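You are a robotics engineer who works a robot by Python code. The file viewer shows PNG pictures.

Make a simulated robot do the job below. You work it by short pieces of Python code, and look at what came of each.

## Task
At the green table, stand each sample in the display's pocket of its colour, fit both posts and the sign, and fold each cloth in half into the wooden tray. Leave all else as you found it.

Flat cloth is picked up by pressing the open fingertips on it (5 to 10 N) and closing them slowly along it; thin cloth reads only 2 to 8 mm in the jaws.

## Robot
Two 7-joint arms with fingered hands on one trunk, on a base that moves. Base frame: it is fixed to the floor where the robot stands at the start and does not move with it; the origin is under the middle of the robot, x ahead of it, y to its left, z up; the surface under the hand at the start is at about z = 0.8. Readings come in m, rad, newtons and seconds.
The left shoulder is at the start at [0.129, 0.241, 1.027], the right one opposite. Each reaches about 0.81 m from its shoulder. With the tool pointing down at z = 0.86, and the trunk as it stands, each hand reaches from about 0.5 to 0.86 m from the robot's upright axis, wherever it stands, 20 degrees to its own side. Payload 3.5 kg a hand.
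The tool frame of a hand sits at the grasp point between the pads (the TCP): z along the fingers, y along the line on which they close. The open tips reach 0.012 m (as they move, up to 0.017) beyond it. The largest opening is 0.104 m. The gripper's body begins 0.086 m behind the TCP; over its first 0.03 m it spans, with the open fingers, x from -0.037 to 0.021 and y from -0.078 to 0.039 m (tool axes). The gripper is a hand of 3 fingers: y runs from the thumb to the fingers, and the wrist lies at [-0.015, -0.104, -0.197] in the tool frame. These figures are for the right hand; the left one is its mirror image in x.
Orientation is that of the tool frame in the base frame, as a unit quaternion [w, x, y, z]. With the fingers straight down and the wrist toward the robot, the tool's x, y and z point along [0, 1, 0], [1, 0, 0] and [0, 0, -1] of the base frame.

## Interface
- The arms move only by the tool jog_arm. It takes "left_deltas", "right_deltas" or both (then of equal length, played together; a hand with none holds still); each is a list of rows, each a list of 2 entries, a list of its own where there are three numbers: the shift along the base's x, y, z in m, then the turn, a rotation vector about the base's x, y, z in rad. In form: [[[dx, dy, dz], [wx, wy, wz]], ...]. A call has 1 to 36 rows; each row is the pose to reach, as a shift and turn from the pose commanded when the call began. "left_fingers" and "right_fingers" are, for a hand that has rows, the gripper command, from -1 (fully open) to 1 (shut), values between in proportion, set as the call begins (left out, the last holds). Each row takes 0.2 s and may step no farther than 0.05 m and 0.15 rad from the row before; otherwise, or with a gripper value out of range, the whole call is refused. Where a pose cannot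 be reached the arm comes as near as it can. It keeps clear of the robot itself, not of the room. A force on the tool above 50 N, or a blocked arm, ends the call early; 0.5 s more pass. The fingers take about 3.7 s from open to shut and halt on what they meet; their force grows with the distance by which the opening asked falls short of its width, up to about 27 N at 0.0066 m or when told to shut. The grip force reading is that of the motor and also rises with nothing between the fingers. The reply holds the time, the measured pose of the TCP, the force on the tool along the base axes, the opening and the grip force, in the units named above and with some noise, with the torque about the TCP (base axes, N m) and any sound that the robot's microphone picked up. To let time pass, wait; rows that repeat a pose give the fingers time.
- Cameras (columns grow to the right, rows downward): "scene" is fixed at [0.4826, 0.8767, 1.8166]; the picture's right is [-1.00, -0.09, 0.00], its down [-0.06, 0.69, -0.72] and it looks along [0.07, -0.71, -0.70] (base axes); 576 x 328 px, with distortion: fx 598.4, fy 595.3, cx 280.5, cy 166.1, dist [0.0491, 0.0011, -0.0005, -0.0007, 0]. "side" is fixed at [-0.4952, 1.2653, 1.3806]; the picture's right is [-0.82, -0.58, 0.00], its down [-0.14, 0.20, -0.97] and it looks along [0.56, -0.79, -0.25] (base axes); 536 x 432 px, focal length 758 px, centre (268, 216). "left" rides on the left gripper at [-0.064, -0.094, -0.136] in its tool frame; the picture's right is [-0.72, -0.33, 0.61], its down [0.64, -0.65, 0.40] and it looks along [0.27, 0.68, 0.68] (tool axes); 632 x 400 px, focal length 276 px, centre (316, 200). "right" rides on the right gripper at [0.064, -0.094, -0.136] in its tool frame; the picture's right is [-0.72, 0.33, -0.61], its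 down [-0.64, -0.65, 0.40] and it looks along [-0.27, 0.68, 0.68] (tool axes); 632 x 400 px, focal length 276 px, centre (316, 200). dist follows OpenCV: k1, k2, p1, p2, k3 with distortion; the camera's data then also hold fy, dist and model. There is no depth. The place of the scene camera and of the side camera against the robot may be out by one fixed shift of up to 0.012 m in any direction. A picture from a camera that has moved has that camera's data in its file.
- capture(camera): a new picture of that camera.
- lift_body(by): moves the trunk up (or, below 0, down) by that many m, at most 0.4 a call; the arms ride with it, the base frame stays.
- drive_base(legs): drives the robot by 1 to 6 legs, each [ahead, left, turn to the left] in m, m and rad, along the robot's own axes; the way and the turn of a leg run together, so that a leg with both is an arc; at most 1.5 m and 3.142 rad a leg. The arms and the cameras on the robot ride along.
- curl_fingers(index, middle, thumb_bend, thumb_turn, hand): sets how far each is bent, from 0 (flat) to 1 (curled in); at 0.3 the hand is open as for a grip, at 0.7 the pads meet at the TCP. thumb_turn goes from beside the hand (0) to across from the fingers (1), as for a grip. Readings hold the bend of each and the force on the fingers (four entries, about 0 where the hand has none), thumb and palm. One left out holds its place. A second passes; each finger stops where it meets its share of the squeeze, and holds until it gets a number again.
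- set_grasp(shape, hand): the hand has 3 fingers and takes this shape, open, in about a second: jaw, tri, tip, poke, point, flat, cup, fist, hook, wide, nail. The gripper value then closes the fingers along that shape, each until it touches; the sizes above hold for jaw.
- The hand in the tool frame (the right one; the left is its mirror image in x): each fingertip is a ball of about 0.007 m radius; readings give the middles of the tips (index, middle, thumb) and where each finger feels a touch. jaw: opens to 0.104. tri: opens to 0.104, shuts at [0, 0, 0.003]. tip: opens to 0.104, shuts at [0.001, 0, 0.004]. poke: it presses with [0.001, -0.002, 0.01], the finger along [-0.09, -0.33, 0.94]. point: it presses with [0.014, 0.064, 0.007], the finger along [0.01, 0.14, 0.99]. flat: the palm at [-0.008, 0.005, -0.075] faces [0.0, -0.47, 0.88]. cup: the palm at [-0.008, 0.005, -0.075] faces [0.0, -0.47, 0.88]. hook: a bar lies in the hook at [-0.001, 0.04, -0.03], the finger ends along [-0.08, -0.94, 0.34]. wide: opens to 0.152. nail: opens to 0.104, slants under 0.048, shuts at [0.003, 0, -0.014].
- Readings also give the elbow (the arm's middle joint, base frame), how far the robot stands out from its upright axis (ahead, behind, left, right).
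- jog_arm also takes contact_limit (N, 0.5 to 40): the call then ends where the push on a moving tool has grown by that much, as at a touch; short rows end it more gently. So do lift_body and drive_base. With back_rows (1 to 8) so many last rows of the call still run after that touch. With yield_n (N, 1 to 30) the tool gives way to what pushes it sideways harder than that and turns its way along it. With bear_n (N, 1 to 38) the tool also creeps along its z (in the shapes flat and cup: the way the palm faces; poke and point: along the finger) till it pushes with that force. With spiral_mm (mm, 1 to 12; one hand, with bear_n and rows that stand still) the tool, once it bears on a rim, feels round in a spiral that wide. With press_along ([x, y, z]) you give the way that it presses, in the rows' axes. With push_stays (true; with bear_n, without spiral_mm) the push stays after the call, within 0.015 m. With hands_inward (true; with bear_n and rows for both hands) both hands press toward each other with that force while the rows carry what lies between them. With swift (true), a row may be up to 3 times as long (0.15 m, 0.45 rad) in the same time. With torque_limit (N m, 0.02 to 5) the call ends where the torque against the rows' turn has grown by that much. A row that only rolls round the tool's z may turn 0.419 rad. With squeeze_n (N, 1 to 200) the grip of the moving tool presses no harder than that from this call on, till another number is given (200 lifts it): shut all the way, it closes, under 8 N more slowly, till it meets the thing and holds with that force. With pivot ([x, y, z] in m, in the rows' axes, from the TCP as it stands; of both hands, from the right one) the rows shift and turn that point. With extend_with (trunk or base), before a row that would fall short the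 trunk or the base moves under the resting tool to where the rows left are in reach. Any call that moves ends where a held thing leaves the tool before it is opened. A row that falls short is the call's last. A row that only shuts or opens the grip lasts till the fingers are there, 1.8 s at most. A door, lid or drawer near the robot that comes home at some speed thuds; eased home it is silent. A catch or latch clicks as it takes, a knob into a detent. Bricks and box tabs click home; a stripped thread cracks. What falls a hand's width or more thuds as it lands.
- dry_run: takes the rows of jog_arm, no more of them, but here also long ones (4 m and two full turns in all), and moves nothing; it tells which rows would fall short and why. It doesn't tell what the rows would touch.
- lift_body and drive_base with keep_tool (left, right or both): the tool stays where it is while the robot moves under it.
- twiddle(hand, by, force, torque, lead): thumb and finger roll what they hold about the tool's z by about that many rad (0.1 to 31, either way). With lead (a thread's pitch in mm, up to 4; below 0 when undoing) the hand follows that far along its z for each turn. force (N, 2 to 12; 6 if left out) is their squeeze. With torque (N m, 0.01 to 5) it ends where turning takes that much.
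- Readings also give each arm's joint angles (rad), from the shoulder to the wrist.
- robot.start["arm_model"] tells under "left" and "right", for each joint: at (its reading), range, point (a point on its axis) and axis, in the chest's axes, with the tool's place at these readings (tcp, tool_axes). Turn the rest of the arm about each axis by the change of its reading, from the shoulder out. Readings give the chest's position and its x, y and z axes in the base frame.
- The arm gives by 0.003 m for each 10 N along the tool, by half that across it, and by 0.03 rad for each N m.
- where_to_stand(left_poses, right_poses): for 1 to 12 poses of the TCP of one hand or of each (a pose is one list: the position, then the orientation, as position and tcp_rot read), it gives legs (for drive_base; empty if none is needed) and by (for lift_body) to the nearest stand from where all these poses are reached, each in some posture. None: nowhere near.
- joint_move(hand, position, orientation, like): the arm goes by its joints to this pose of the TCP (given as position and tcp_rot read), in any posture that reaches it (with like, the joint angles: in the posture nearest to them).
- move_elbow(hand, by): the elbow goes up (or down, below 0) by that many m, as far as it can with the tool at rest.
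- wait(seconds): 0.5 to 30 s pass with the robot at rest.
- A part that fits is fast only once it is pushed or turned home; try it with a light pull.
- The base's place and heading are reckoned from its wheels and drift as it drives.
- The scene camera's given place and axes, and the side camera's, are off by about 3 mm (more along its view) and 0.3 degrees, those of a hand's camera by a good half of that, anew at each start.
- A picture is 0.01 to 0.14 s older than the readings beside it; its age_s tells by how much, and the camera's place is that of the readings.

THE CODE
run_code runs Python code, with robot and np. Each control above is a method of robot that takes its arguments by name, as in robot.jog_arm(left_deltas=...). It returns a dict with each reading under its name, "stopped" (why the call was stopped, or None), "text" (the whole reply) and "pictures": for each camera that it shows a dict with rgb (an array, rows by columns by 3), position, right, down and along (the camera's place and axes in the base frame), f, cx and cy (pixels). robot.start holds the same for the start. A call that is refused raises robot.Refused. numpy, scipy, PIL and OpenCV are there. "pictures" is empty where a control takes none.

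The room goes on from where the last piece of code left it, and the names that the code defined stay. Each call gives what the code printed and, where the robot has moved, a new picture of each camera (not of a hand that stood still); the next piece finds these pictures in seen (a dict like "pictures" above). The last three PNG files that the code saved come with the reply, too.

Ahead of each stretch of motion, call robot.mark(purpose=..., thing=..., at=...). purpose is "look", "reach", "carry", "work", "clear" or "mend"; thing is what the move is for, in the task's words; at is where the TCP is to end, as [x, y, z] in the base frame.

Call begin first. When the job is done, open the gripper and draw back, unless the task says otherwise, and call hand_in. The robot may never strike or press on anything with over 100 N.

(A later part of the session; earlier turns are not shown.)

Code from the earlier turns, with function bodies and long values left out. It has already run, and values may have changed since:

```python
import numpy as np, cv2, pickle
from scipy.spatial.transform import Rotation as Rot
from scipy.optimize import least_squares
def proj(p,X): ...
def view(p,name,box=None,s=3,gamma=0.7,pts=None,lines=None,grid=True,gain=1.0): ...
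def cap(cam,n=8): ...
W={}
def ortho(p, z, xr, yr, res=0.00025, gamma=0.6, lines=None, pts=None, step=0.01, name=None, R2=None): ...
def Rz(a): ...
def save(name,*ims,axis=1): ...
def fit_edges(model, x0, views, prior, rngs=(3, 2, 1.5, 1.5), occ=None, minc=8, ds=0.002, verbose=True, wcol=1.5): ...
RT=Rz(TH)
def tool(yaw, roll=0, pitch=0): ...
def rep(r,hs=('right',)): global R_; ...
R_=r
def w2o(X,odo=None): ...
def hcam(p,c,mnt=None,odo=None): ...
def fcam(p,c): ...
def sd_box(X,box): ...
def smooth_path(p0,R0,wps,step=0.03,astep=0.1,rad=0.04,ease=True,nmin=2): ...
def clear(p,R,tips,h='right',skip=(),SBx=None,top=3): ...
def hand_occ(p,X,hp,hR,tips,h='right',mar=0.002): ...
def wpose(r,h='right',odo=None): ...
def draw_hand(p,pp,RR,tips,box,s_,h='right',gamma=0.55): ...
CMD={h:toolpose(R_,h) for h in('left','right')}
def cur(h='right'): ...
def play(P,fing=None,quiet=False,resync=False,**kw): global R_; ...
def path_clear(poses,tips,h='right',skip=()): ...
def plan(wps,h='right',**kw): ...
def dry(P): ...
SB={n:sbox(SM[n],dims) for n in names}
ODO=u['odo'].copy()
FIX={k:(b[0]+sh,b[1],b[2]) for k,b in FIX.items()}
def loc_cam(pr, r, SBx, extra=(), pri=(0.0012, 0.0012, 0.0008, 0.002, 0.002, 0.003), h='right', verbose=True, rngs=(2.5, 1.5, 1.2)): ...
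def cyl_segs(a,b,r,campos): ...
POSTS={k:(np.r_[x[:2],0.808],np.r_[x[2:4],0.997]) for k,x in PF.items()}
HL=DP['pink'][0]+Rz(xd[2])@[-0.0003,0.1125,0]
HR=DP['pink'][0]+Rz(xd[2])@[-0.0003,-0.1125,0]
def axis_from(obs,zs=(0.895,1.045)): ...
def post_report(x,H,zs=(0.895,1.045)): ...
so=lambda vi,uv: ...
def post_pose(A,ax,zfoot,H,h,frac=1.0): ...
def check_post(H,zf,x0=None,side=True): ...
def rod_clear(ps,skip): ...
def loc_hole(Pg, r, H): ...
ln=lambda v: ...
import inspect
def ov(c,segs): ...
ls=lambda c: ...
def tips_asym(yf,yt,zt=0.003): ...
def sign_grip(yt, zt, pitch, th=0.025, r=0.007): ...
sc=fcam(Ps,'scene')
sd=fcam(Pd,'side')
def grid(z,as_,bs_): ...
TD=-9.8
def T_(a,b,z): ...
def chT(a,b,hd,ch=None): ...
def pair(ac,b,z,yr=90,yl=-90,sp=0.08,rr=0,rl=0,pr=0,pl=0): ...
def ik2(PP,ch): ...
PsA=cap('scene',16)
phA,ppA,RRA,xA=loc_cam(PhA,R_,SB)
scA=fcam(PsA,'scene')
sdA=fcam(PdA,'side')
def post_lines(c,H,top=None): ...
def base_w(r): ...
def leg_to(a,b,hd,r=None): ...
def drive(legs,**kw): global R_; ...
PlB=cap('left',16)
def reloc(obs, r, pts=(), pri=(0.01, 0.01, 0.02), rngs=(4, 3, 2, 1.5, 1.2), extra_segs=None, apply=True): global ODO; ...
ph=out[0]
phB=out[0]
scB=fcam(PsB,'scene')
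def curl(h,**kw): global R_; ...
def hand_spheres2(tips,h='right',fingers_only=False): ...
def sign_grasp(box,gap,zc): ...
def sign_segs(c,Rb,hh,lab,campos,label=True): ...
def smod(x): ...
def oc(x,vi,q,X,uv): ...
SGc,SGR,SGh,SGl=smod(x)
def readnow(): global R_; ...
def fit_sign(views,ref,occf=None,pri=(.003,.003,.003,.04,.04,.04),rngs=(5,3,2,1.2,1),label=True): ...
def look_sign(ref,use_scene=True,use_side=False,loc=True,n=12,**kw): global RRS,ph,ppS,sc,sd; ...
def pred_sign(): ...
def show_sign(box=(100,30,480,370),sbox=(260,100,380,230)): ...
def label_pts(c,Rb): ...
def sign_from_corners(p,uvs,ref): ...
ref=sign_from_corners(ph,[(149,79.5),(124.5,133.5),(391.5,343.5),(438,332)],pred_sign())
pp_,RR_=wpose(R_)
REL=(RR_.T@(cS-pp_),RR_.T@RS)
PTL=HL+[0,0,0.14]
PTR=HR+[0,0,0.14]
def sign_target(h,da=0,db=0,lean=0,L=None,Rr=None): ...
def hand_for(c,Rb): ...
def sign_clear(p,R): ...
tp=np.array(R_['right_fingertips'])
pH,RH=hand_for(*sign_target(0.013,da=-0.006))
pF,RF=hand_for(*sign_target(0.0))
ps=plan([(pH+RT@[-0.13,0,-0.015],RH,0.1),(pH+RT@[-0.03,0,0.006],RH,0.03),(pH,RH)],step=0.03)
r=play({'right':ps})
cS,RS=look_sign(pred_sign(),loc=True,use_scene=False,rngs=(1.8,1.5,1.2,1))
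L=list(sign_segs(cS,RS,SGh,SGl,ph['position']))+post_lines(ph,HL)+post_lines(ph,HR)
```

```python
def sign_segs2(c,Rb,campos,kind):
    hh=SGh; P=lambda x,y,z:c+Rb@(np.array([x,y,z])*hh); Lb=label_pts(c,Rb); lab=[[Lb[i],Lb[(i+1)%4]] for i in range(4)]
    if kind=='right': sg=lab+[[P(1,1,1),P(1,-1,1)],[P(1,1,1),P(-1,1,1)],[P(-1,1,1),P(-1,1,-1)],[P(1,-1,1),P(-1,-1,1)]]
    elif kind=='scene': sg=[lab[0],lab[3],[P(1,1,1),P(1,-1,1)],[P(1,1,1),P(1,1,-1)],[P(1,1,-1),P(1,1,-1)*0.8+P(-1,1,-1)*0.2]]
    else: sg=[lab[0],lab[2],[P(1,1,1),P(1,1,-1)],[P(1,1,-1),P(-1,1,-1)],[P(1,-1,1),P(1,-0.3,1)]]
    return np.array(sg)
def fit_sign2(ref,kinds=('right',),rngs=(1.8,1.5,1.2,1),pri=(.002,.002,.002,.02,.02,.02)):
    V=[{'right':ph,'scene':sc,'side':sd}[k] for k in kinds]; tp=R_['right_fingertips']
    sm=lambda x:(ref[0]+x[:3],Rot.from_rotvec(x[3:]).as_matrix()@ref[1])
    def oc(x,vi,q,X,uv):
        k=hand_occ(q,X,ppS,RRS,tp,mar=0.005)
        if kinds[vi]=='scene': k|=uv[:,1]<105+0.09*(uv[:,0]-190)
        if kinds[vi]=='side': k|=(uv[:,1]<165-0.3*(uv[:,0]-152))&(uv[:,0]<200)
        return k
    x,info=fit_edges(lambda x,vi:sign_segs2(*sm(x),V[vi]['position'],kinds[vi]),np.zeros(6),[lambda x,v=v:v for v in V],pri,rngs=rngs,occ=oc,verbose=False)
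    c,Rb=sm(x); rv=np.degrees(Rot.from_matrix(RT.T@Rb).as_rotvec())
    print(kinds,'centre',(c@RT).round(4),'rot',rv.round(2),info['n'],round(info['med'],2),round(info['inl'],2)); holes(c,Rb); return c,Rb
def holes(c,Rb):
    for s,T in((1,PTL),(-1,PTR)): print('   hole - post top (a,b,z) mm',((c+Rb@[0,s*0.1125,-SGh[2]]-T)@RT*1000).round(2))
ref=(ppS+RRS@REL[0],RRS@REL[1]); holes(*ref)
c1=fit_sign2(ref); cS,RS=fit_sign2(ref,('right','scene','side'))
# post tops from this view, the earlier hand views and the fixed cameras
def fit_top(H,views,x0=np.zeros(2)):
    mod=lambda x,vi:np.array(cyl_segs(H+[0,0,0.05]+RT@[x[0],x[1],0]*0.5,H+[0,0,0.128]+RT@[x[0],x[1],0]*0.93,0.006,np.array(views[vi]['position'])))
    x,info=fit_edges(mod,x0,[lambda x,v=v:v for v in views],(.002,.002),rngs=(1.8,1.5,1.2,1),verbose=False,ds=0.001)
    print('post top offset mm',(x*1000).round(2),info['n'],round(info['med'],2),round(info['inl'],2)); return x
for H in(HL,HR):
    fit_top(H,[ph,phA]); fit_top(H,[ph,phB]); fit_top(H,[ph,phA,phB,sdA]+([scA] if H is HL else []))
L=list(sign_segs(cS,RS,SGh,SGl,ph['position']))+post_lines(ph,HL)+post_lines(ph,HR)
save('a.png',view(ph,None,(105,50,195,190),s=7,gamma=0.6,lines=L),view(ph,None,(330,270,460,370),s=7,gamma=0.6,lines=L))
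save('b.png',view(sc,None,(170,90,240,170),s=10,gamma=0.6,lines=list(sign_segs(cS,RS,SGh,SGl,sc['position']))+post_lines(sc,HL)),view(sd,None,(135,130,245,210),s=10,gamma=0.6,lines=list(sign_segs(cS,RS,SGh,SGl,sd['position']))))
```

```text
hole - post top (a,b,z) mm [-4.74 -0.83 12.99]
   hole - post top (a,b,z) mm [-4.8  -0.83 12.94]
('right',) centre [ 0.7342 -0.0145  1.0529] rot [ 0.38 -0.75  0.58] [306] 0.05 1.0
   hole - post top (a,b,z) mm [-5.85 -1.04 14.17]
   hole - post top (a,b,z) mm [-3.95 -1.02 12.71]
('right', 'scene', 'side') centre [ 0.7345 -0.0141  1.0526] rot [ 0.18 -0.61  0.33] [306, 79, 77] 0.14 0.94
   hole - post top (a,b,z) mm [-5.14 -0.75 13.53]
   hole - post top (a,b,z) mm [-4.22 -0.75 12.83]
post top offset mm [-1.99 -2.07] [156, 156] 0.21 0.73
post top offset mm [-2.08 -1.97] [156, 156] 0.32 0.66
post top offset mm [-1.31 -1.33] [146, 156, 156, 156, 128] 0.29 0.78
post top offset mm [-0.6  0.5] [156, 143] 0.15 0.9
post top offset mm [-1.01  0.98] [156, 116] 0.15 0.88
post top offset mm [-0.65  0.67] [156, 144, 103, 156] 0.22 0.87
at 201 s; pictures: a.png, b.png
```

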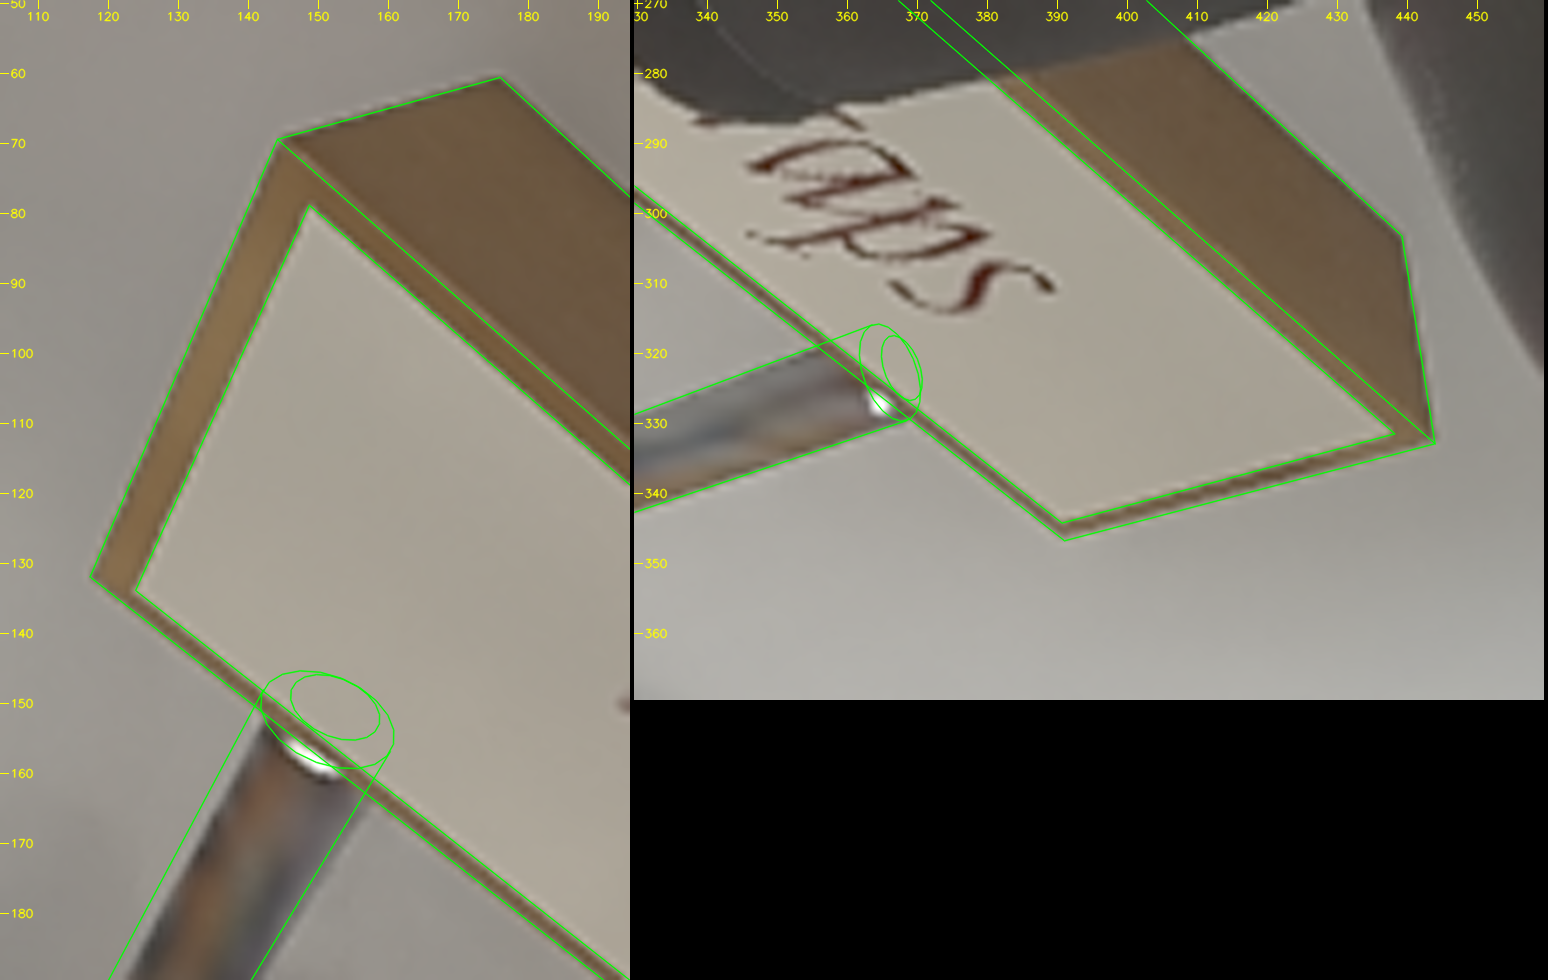

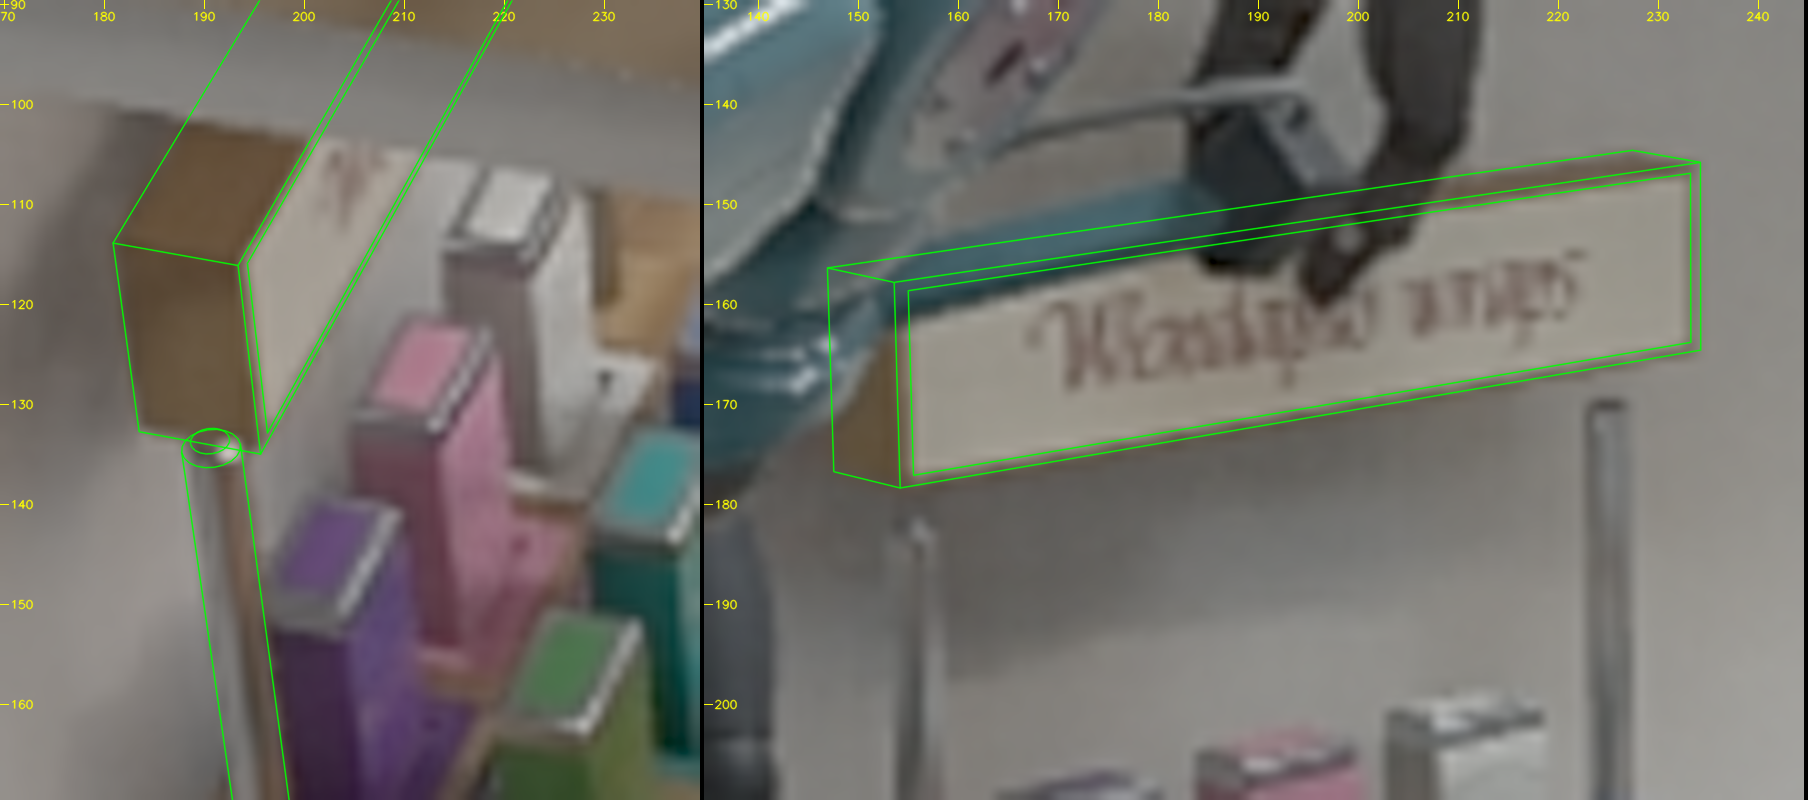

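```python
PTL=HL+[0,0,0.14]+RT@[-0.0012,-0.0008,0]; PTR=HR+[0,0,0.14]+RT@[-0.0006,0.0005,0]
def move_sign_to(cT,RTg):
    p0,R0=cur(); pm,Rm=wpose(R_); dR=RTg@RS.T
    # real hand is at ppS; apply the same rigid motion to the commanded pose
    return p0+(cT+dR@(ppS-cS)-ppS),dR@R0
pT,RTt=move_sign_to(*sign_target(0.0,lean=-0.3))
p0,R0=cur(); print((pT-p0)@RT*1000,np.degrees(Rot.from_matrix(RT.T@RTt@R0.T@RT).as_rotvec()))
ps=[(pT+[0,0,0.009]+RT@[-0.001,0,0],RTt),(pT+[0,0,0.005],RTt),(pT+[0,0,0.002],RTt),(pT+[0,0,-0.001],RTt),(pT+[0,0,-0.004],RTt)]+[(pT+[0,0,-z],RTt) for z in np.arange(0.008,0.0441,0.004)]
print(dry({'right':ps}))
robot.mark(purpose='carry',thing='sign',at=w2o(pT+[0,0,-0.03]).tolist())
r=play({'right':ps},contact_limit=6)
print('depth mm',(pT[2]-r['right_position'][2])*1000,r['right_fingertips'])
```

```text
[  3.9487   0.7356 -13.0424] [-0.1805  0.3055 -0.0804]
every row is in reach
right err mm [-0.2  0.1 18.8] deg [ 0.02 -0.29  0.12]
t 204.6 stopped stopped in row 13 (right hand): the force on the tool changed by as much as was asked; the commanded pose now lies on the row's line, as far along as the tool got
right p [0.6993, -0.1433, 1.0219] F [0.5, -0.1, 1.1] M [0.02, 0.15, 0.0] w 0.0222 gf 9.9 bend [0.41, 0.42, 0.81, 1.0] ff [6.1, 3.9, 0.0, 0.1, 9.9, 0.0]
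right joints allow a turn about the tool's z of: [0.873, -0.524] | stopped in row 13 (right hand): the force on the tool changed by as much as was asked; the commanded pose now lies on the row's line, as far along as the tool got
depth mm 25.241163101834108 [[0.0057, 0.0433, 0.0046], [-0.0116, 0.0442, 0.0042], [0.0016, 0.0084, -0.0029]]
at 205 s; pictures: scene, right, side
```

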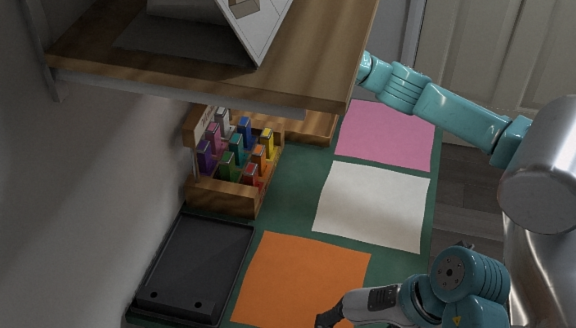

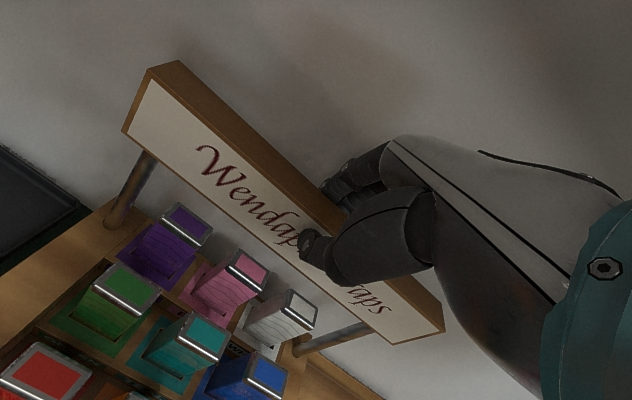

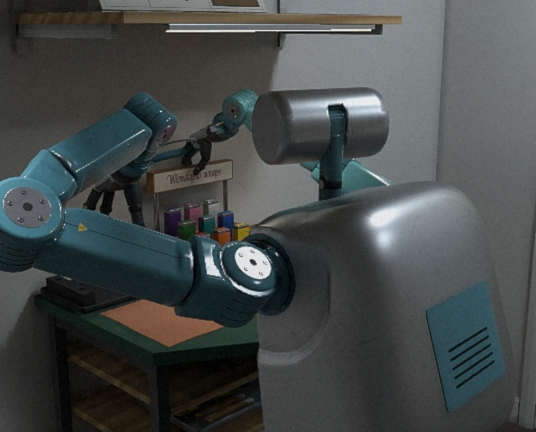

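```python
def look3(ref,n=12):
    global ph,sc,sd,ppS,RRS
    old=FIX['sign']; FIX['sign']=(ref[0],ref[1],SGh)
    ph,ppS,RRS,xx=loc_cam(cap('right',n),R_,SB,extra=[FIX['sign']]); FIX['sign']=old
    sc=fcam(cap('scene',n),'scene'); sd=fcam(cap('side',n),'side')
look3(pred_sign())
ref=(ppS+RRS@REL[0]+[0,0,0.0008],RRS@REL[1])
ref=sign_from_corners(ph,[(151.5,77.8),(127,132.7),(392.3,343.3),(440,330.5)],ref)
cS,RS=fit_sign2(ref,('right',))
L=list(sign_segs(cS,RS,SGh,SGl,ph['position']))+post_lines(ph,HL)+post_lines(ph,HR)
save('a.png',view(ph,None,(90,50,200,240),s=5,gamma=0.6,lines=L),view(ph,None,(280,260,460,380),s=5,gamma=0.6,lines=L))
save('b.png',view(sc,None,(170,90,240,180),s=9,gamma=0.6,lines=list(sign_segs(cS,RS,SGh,SGl,sc['position']))+post_lines(sc,HL)),view(sd,None,(135,135,245,225),s=9,gamma=0.6,lines=list(sign_segs(cS,RS,SGh,SGl,sd['position']))))
```

```text
hand offset mm [ 1.83 -1.03  1.01] deg [0.24 0.1  0.07] [660] 0.27 0.72
corner res [ 0. -0. -0.  0.  0.  0. -0.  0.] [ 1.1 -0.7  0.4 -5.8 -9.  -0.7]
('right',) centre [ 0.7398 -0.014   1.0166] rot [ 0.23 -0.73  0.59] [306] 0.05 1.0
   hole - post top (a,b,z) mm [  0.88   0.23 -22.37]
   hole - post top (a,b,z) mm [  2.22  -1.05 -23.28]
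at 205 s; pictures: a.png, b.png
```

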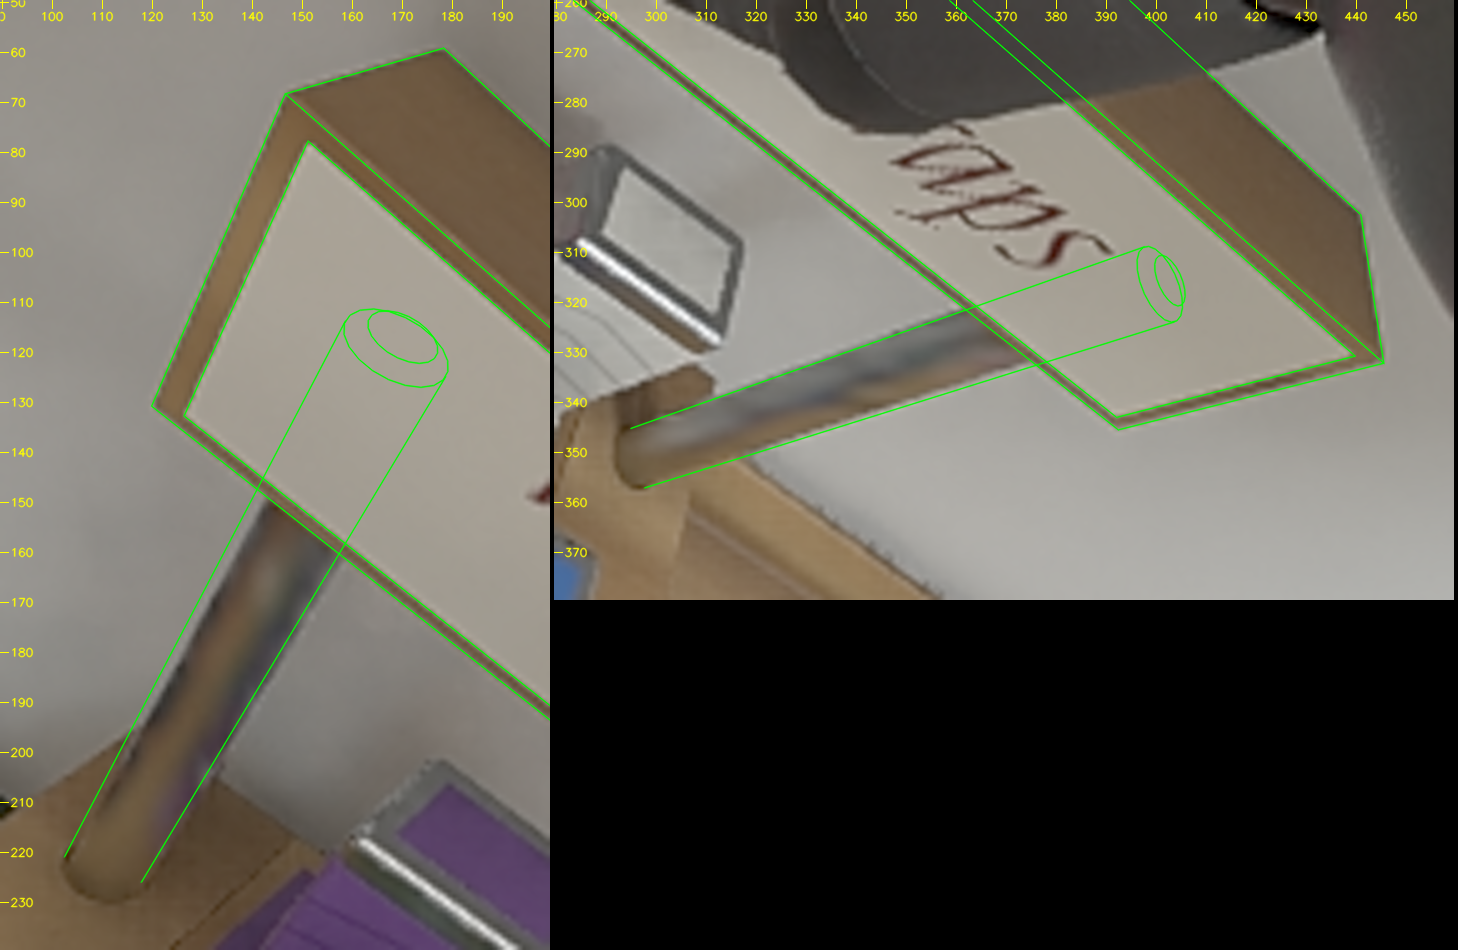

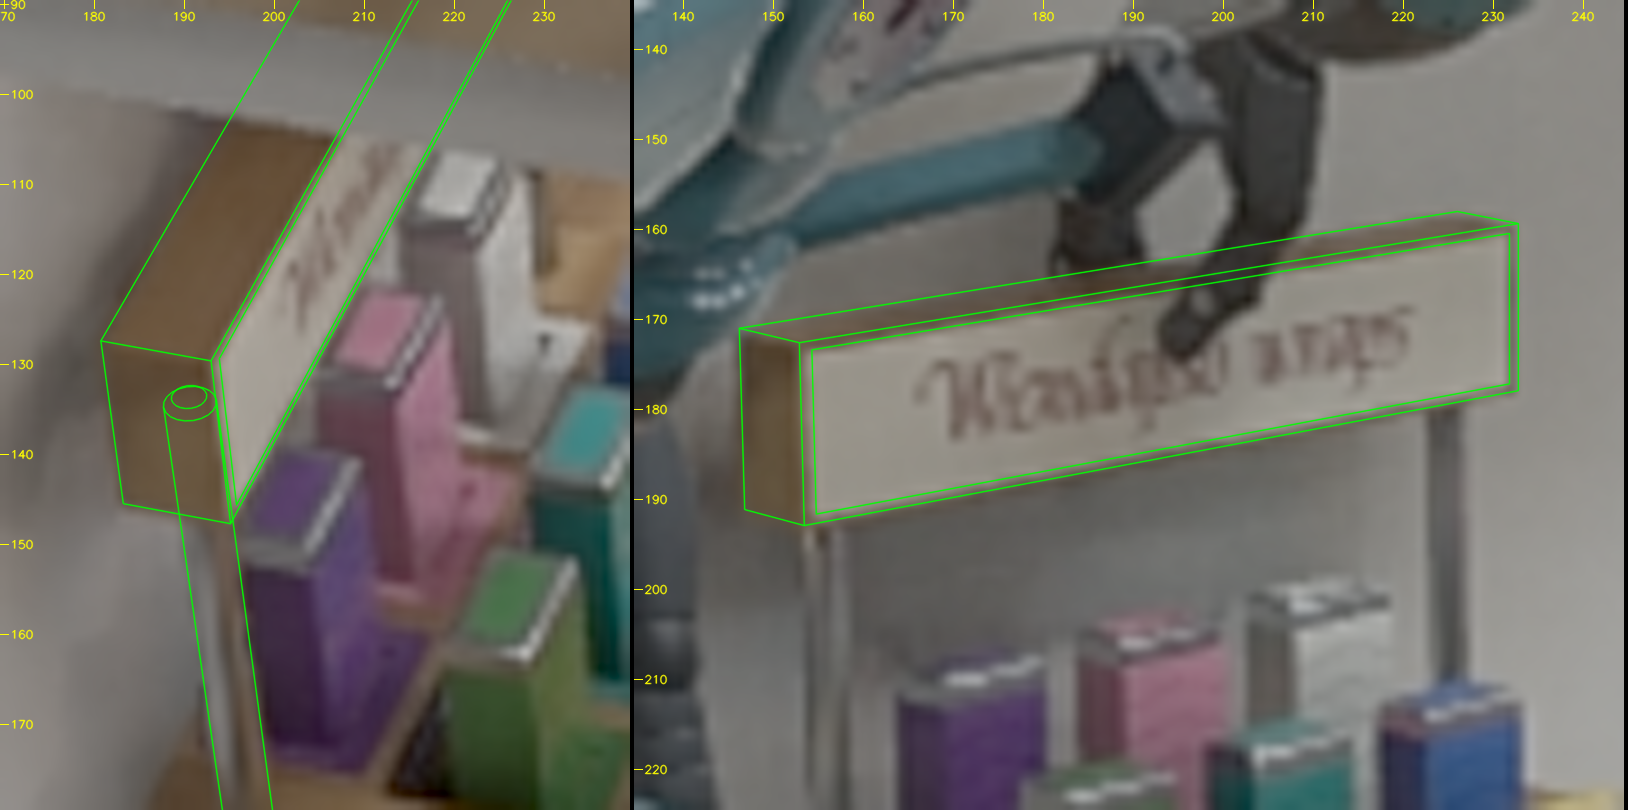

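```python
FIX['sign']=(cS,RS,SGh); offS=ppS-wpose(R_)[0]
ZS=cS[2]+SGh[2]
PK_=np.array([0.001,-0.002,0.01])
def press_pose(H,h,yaw): R=tool(TD+yaw,0,19); return np.array([H[0],H[1],ZS+h])-RT@[0.001,0,0]-R@PK_-offS,R
p0,R0=cur()
tpo=np.array([[0.006,0.045,0.004],[-0.011,0.045,0.004],[0,-0.012,0.003]])
pr1,Rr1=press_pose(HR,0.022,-18); pr0,_=press_pose(HR,0.0,-18); pl1,Rl1=press_pose(HL,0.015,-8); pl0,_=press_pose(HL,0.0,-8)
ps=[(p0+[0,0,z],R0) for z in(0.004,0.012,0.024)]+smooth_path(p0+[0,0,0.024],R0,[(p0+[0,0,0.042]+RT@[-0.004,-0.01,0],R0,0.015),(pr1+RT@[-0.012,0,0],Rr1)],step=0.025)
print(len(ps),[clear(*P,tpo,top=1)[0] for P in ps])
print(dry({'right':ps+[(pr1,Rr1),(pr0-[0,0,0.012],Rr1),(pl1,Rl1),(pl0-[0,0,0.012],Rl1)]}))
```

```text
10 [(-2.7, 'sign', 'index2'), (-1.9, 'sign', 'index2'), (3.3, 'sign', 'index2'), (8.3, 'wall', 'middle1'), (9.8, 'wall', 'middle1'), (8.5, 'wall', 'middle1'), (7.4, 'wall', 'middle1'), (6.6, 'wall', 'middle1'), (6.1, 'wall', 'index2'), (5.4, 'wall', 'index2')]
every row is in reach
at 205 s; pictures: scene, side
```

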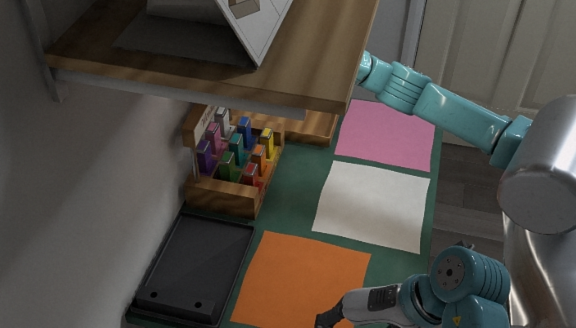

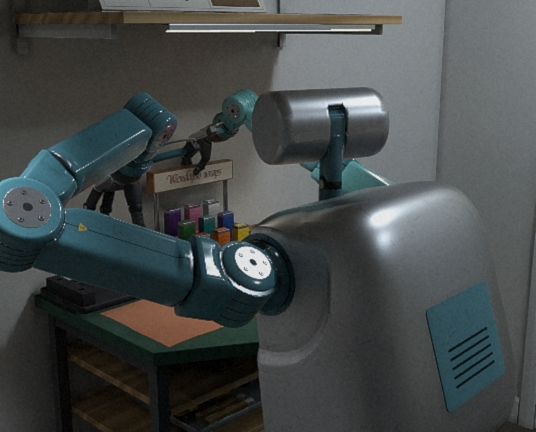

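```python
robot.mark(purpose='clear',thing='sign',at=w2o(p0+[0,0,0.04]).tolist())
r=curl('right',index=0.385,middle=0.405,thumb_bend=0.69)
p0,R0=cur()
if max(r['right_finger forces'])<1.5:
    ps=[(p0+[0,0,z],R0) for z in(0.004,0.012,0.024)]+smooth_path(p0+[0,0,0.024],R0,[(p0+[0,0,0.042]+RT@[-0.006,-0.01,0],R0,0.015),(pr1+RT@[-0.02,0,0.003],Rr1)],step=0.025)
    r=play({'right':ps})
    robot.mark(purpose='reach',thing='sign',at=w2o(pr0).tolist())
    r=robot.set_grasp(shape='poke',hand='right'); rep(r); print(r['right_fingertips'])
```

```text
t 205.9 stopped None
right p [0.6994, -0.1434, 1.0218] F [0.5, -0.4, 0.7] M [0.03, 0.08, 0.02] w 0.0441 gf 0.1 bend [0.38, 0.4, 0.69, 1.0] ff [0.0, 0.0, 0.1, 0.0, 0.0, 0.1]
[[0.0056, 0.049, 0.004], [-0.0114, 0.0458, 0.0043], [-0.0032, -0.0096, 0.0025]] None fingers
right err mm [ 0.4 -0.4 -1. ] deg [ 0.39  0.61 -0.26]
t 208.3 stopped None
right p [0.6826, -0.2529, 1.0743] F [1.3, 0.8, -0.1] M [-0.13, 0.08, -0.14] w 0.0429 gf 0.1 bend [0.38, 0.4, 0.7, 1.0] ff [0.0, 0.1, 0.1, 0.0, 0.0, 0.0]
right joints allow a turn about the tool's z of: [0.698, -0.698]
t 209.9 stopped None
right p [0.6829, -0.2525, 1.0749] F [0.9, -0.2, 0.7] M [0.0, 0.13, -0.05] w 0.0 gf 0.2 bend [0.7, 0.91, 1.0, 0.93] ff [0.0, 0.1, 0.1, 0.0, 0.1, 0.0]
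[[0.002, 0.0028, 0.0036], [-0.0086, -0.0029, -0.0439], [0.0107, 0.0011, -0.0385]]
at 210 s; pictures: scene, right, side
```

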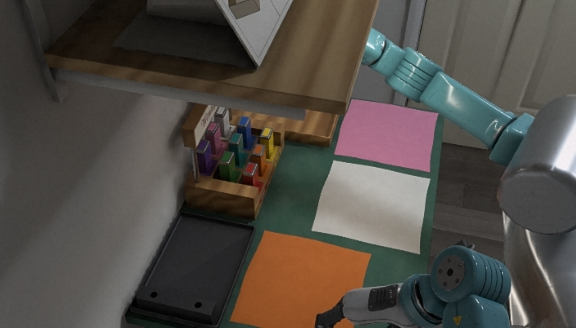

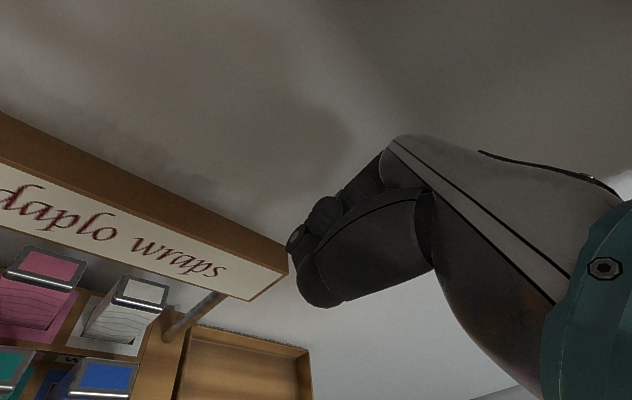

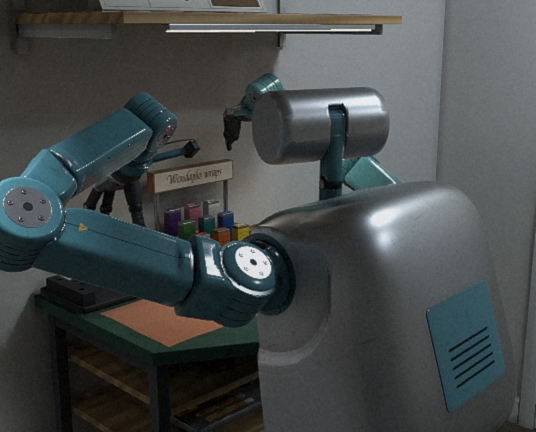

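```python
sd0=fcam(cap('side',16),'side'); sc0=fcam(cap('scene',16),'scene')
tipc=np.array([0.002,0.0028,0.0036])
def press_pose(H,h,yaw,db=0): R=tool(TD+yaw,0,19); return np.array([H[0],H[1],ZS+h+0.007])+RT@[-0.001,db,0]-R@tipc-offS,R
pa,Ra=press_pose(HR,0.0025,-18,0.002)
robot.mark(purpose='work',thing='sign',at=w2o(pa-[0,0,0.003]).tolist())
r=play({'right':plan([(pa+[0,0,0.012],Ra,0.01),(pa,Ra)],step=0.012)})
r=play({'right':[(pa,Ra)]*7},bear_n=28,press_along=[0,0,-1])
print(r['right_fingertips'],r['right_touch'], (pa[2]-0.0025-r['right_position'][2])*1000)
```

```text
right err mm [ 0.6  0.1 -0.8] deg [-0.17  0.41 -0.27]
t 211.3 stopped None
right p [0.7002, -0.2536, 1.0514] F [0.2, -0.3, 0.7] M [0.0, 0.04, 0.03] w 0.0 gf 0.1 bend [0.71, 0.93, 1.0, 1.0] ff [0.1, 0.1, 0.1, 0.1, 0.0, 0.0]
right joints allow a turn about the tool's z of: [0.698, -0.524]
right err mm [-1.1  3.2 -4.8] deg [-0.46 -1.64 -0.07]
t 213.2 stopped None
right p [0.6985, -0.2505, 1.0474] F [1.2, -0.3, 27.2] M [-0.02, -0.21, -0.02] w 0.0 gf 0.0 bend [0.68, 0.93, 1.0, 1.0] ff [26.8, 0.1, 0.1, 0.0, 0.0, 0.1]
right joints allow a turn about the tool's z of: [0.698, -0.698]
[[0.0007, 0.0041, 0.0037], [-0.0088, -0.0024, -0.047], [0.0057, -0.0025, -0.0403]] [[0.003, 0.0084, 0.0104], None, None] 2.2510841931957515
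at 214 s; pictures: scene, right, side
```

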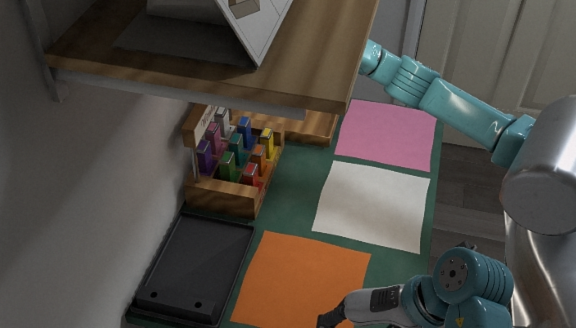

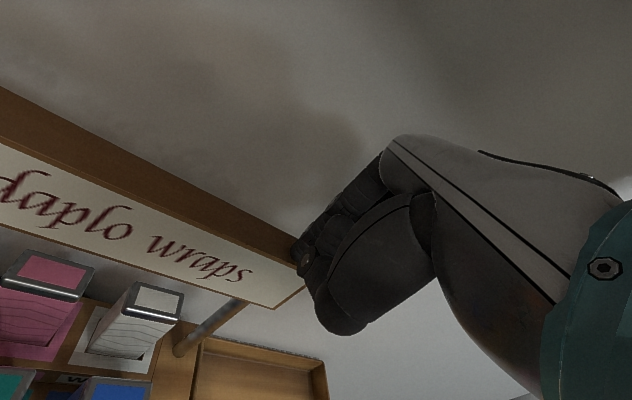

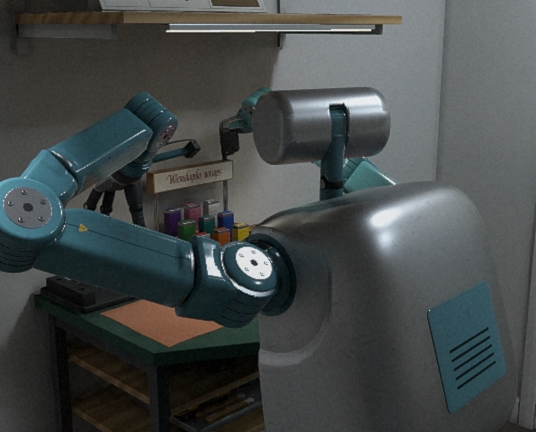

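```python
sd1=fcam(cap('side',16),'side')
b=(205,152,245,195)
im=[view(sd0,None,b,s=12,gamma=0.6),view(sd1,None,b,s=12,gamma=0.6)]
CMD['right']=(w2o(pa-[0,0,0.012]),Rz(-ODO[2])@Ra)
pb,Rb_=press_pose(HL,0.006,-8,-0.002)
robot.mark(purpose='reach',thing='sign',at=w2o(pb).tolist())
ps=plan([(pa+[0,0,0.022]+RT@[-0.004,0.004,0],Ra,0.012),(pb+[0,0,0.022]+RT@[-0.004,-0.01,0],Rb_,0.018),(pb,Rb_)],step=0.03)
print([((p-pa)@RT*1000).round(0) for p,R in ps])
r=play({'right':ps},resync=True)
sd2=fcam(cap('side',16),'side'); im.append(view(sd2,None,b,s=12,gamma=0.6)); save('a.png',*im)
def vshift(A,B,box):
    a=A['rgb'][box[1]:box[3],box[0]:box[2]].mean(2).astype(np.float32); b_=B['rgb'][box[1]:box[3],box[0]:box[2]].mean(2).astype(np.float32)
    Wm=np.eye(2,3,dtype=np.float32); cv2.findTransformECC(a,b_,Wm,cv2.MOTION_TRANSLATION,(3,100,1e-6),None,1); return Wm[:,2]
print('right end shift px',vshift(sd0,sd1,(205,163,238,184)),vshift(sd0,sd2,(205,163,238,184)))
```

```text
[array([-1.,  1., -1.]), array([-4.,  8., 20.]), array([-4., 35., 23.]), array([-4., 63., 23.]), array([-4., 91., 23.]), array([ -4., 119.,  24.]), array([ -4., 147.,  24.]), array([ -4., 175.,  25.]), array([ -4., 203.,  24.]), array([ -2., 217.,  11.]), array([ -0., 220.,   4.])]
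right err mm [-0.4  0.7 -7.1] deg [-0.22 -0.17 -0.18]
t 216.3 stopped None
right p [0.737, -0.036, 1.0486] F [0.1, -0.8, 8.9] M [0.01, -0.06, 0.02] w 0.0 gf 0.0 bend [0.71, 0.93, 1.0, 1.0] ff [8.5, 0.0, 0.0, 0.0, 0.0, 0.0]
right joints allow a turn about the tool's z of: [0.524, -0.873]
right end shift px [-0.1261  0.195 ] [-0.7294  0.1659]
at 216 s; pictures: scene, right, side, a.png
```

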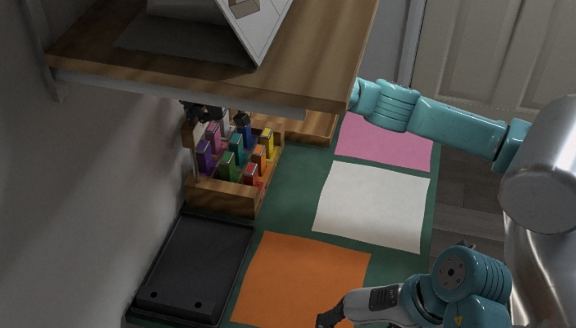

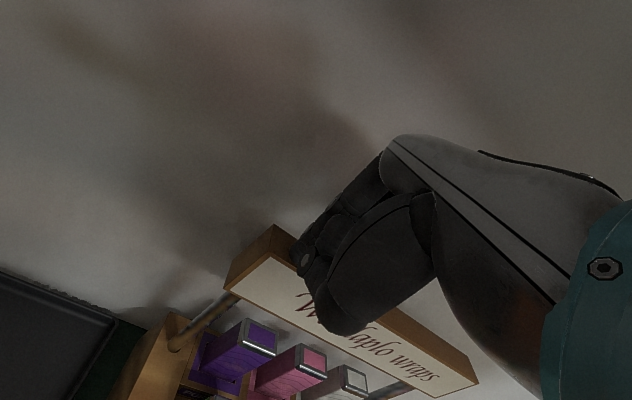

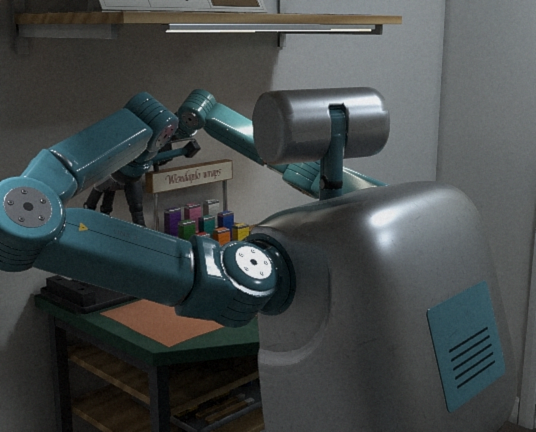

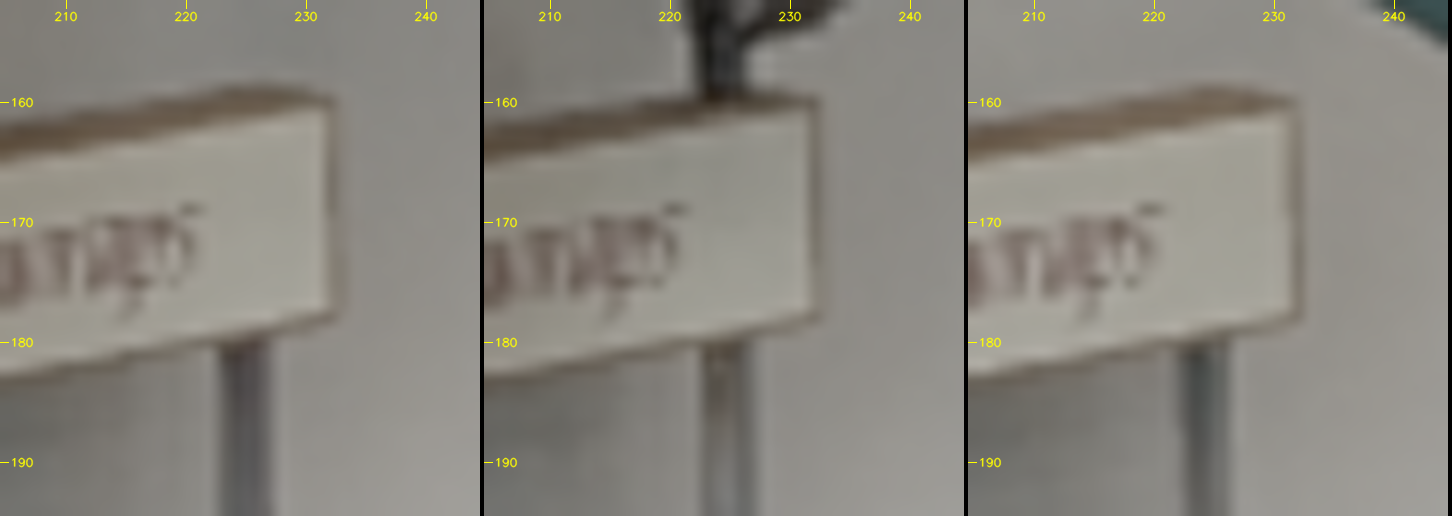

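```python
p0,R0=cur(); pm_l=p0.copy()
robot.mark(purpose='work',thing='sign',at=w2o(p0).tolist())
r=play({'right':[(p0,R0)]*6},bear_n=28,press_along=[0,0,-1])
sd3=fcam(cap('side',16),'side')
print('left end shift px',vshift(sd0,sd3,(143,172,180,198)),'right',vshift(sd0,sd3,(205,163,238,184)))
print(R_['text'])
```

```text
right err mm [-1.3  1.2 -0.3] deg [-0.01 -1.4   0.21]
t 218.0 stopped None
right p [0.7357, -0.0348, 1.0483] F [1.2, -0.7, 29.2] M [-0.01, -0.11, -0.07] w 0.0 gf 0.1 bend [0.7, 0.93, 1.0, 1.0] ff [27.9, 0.0, 0.1, 0.1, 0.1, 0.1]
right joints allow a turn about the tool's z of: [0.524, -0.873]
left end shift px [-1.7056  0.1205] right [-0.9223  0.0867]
t: 218.0
left_position: [0.3963, 0.4171, 1.0417]
left_tcp_rot: [0.001, 0.749, 0.663, 0.001]
left_wrist_force: [0.5, 0.3, 0.3]
left_mean force: [0.26, 0.16, 0.36]
left_moment: [-0.04, 0.11, -0.05]
left_grip_width: 0.1038
left_grip_force: 0.1
left_shape: jaw
left_bend: [0.3, 0.3, 0.3, 0.97]
left_finger forces: [0.0, 0.1, 0.0, 0.1, 0.1, 0.0]
left_fingertips: [[-0.0057, 0.0579, 0.0029], [0.0113, 0.0589, 0.0042], [0.0003, -0.0594, 0.0026]]
left_joint angles: [2.574, 1.073, -1.4, 2.342, 1.738, -1.707, 1.281]
left_elbow: [0.27, 0.705, 1.14]
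right_position: [0.7357, -0.0348, 1.0483]
right_tcp_rot: [0.143, 0.796, 0.579, 0.107]
right_wrist_force: [1.2, -0.7, 29.2]
right_mean force: [0.57, -0.51, 23.13]
right_moment: [-0.01, -0.11, -0.07]
right_grip_width: 0.0
right_grip_force: 0.1
right_shape: poke
right_bend: [0.7, 0.93, 1.0, 1.0]
right_finger forces: [27.9, 0.0, 0.1, 0.1, 0.1, 0.1]
right_fingertips: [[0.0012, 0.0032, 0.0036], [-0.0088, -0.0024, -0.047], [0.0057, -0.0025, -0.0403]]
right_touch: [[0.0035, 0.0067, 0.0115], -, -]
right_joint angles: [1.958, 0.25, -1.011, 0.923, 0.581, -1.316, 0.717]
right_elbow: [0.343, -0.093, 1.067]
right joints allow a turn about the tool's z of: [0.524, -0.873]
trunk travel left (down, up): [-0.129, 0.625]
robot x, y, heading: [-0.0444, 0.2465, -0.122]
stands out: [0.84, 0.24, 0.56, 0.37]
chest position: [0.0633, 0.235, 1.0348]
chest axes: [[0.9465, -0.1159, -0.3011], [0.1213, 0.9926, -0.0006], [0.2989, -0.036, 0.9536]]
at 218 s; pictures: scene, side
```

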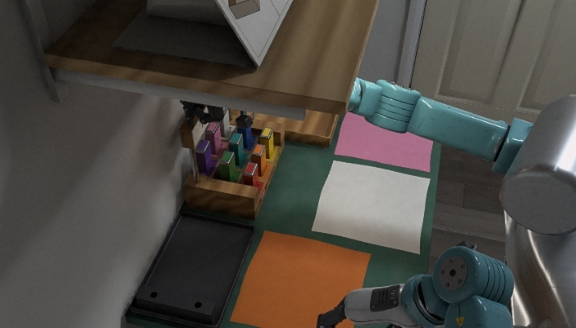

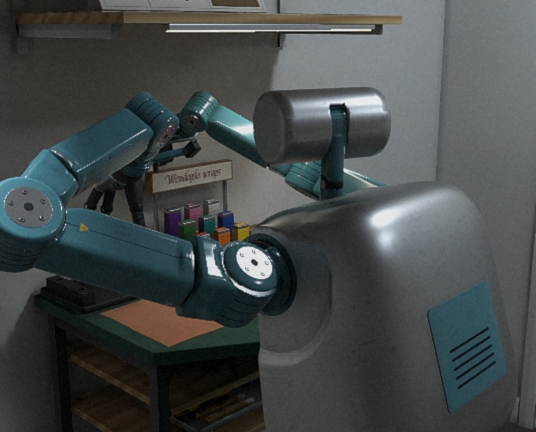

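```python
for k in W:
    if k[0] in 'owp' and len(k)==3: print(k,(W[k]@RT).round(4))
plB=hcam(PlB,'left')
ZC=0.8025
save('a.png',ortho(plB,ZC,(0.30,0.62),(0.10,0.42),res=0.0004,R2=RT,step=0.02),ortho(fcam(PsA,'scene'),ZC,(0.30,0.62),(0.10,0.42),res=0.0004,R2=RT,step=0.02))
save('b.png',ortho(scB,ZC,(0.20,0.52),(-0.42,0.16),res=0.0004,R2=RT,step=0.02))
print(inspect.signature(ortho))
```

```text
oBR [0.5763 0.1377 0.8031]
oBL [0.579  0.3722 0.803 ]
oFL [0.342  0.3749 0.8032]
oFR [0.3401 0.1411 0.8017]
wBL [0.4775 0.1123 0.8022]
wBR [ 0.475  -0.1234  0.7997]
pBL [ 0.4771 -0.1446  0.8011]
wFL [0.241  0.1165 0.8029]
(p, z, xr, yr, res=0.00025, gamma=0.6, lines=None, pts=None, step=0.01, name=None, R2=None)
at 218 s; pictures: a.png, b.png
```

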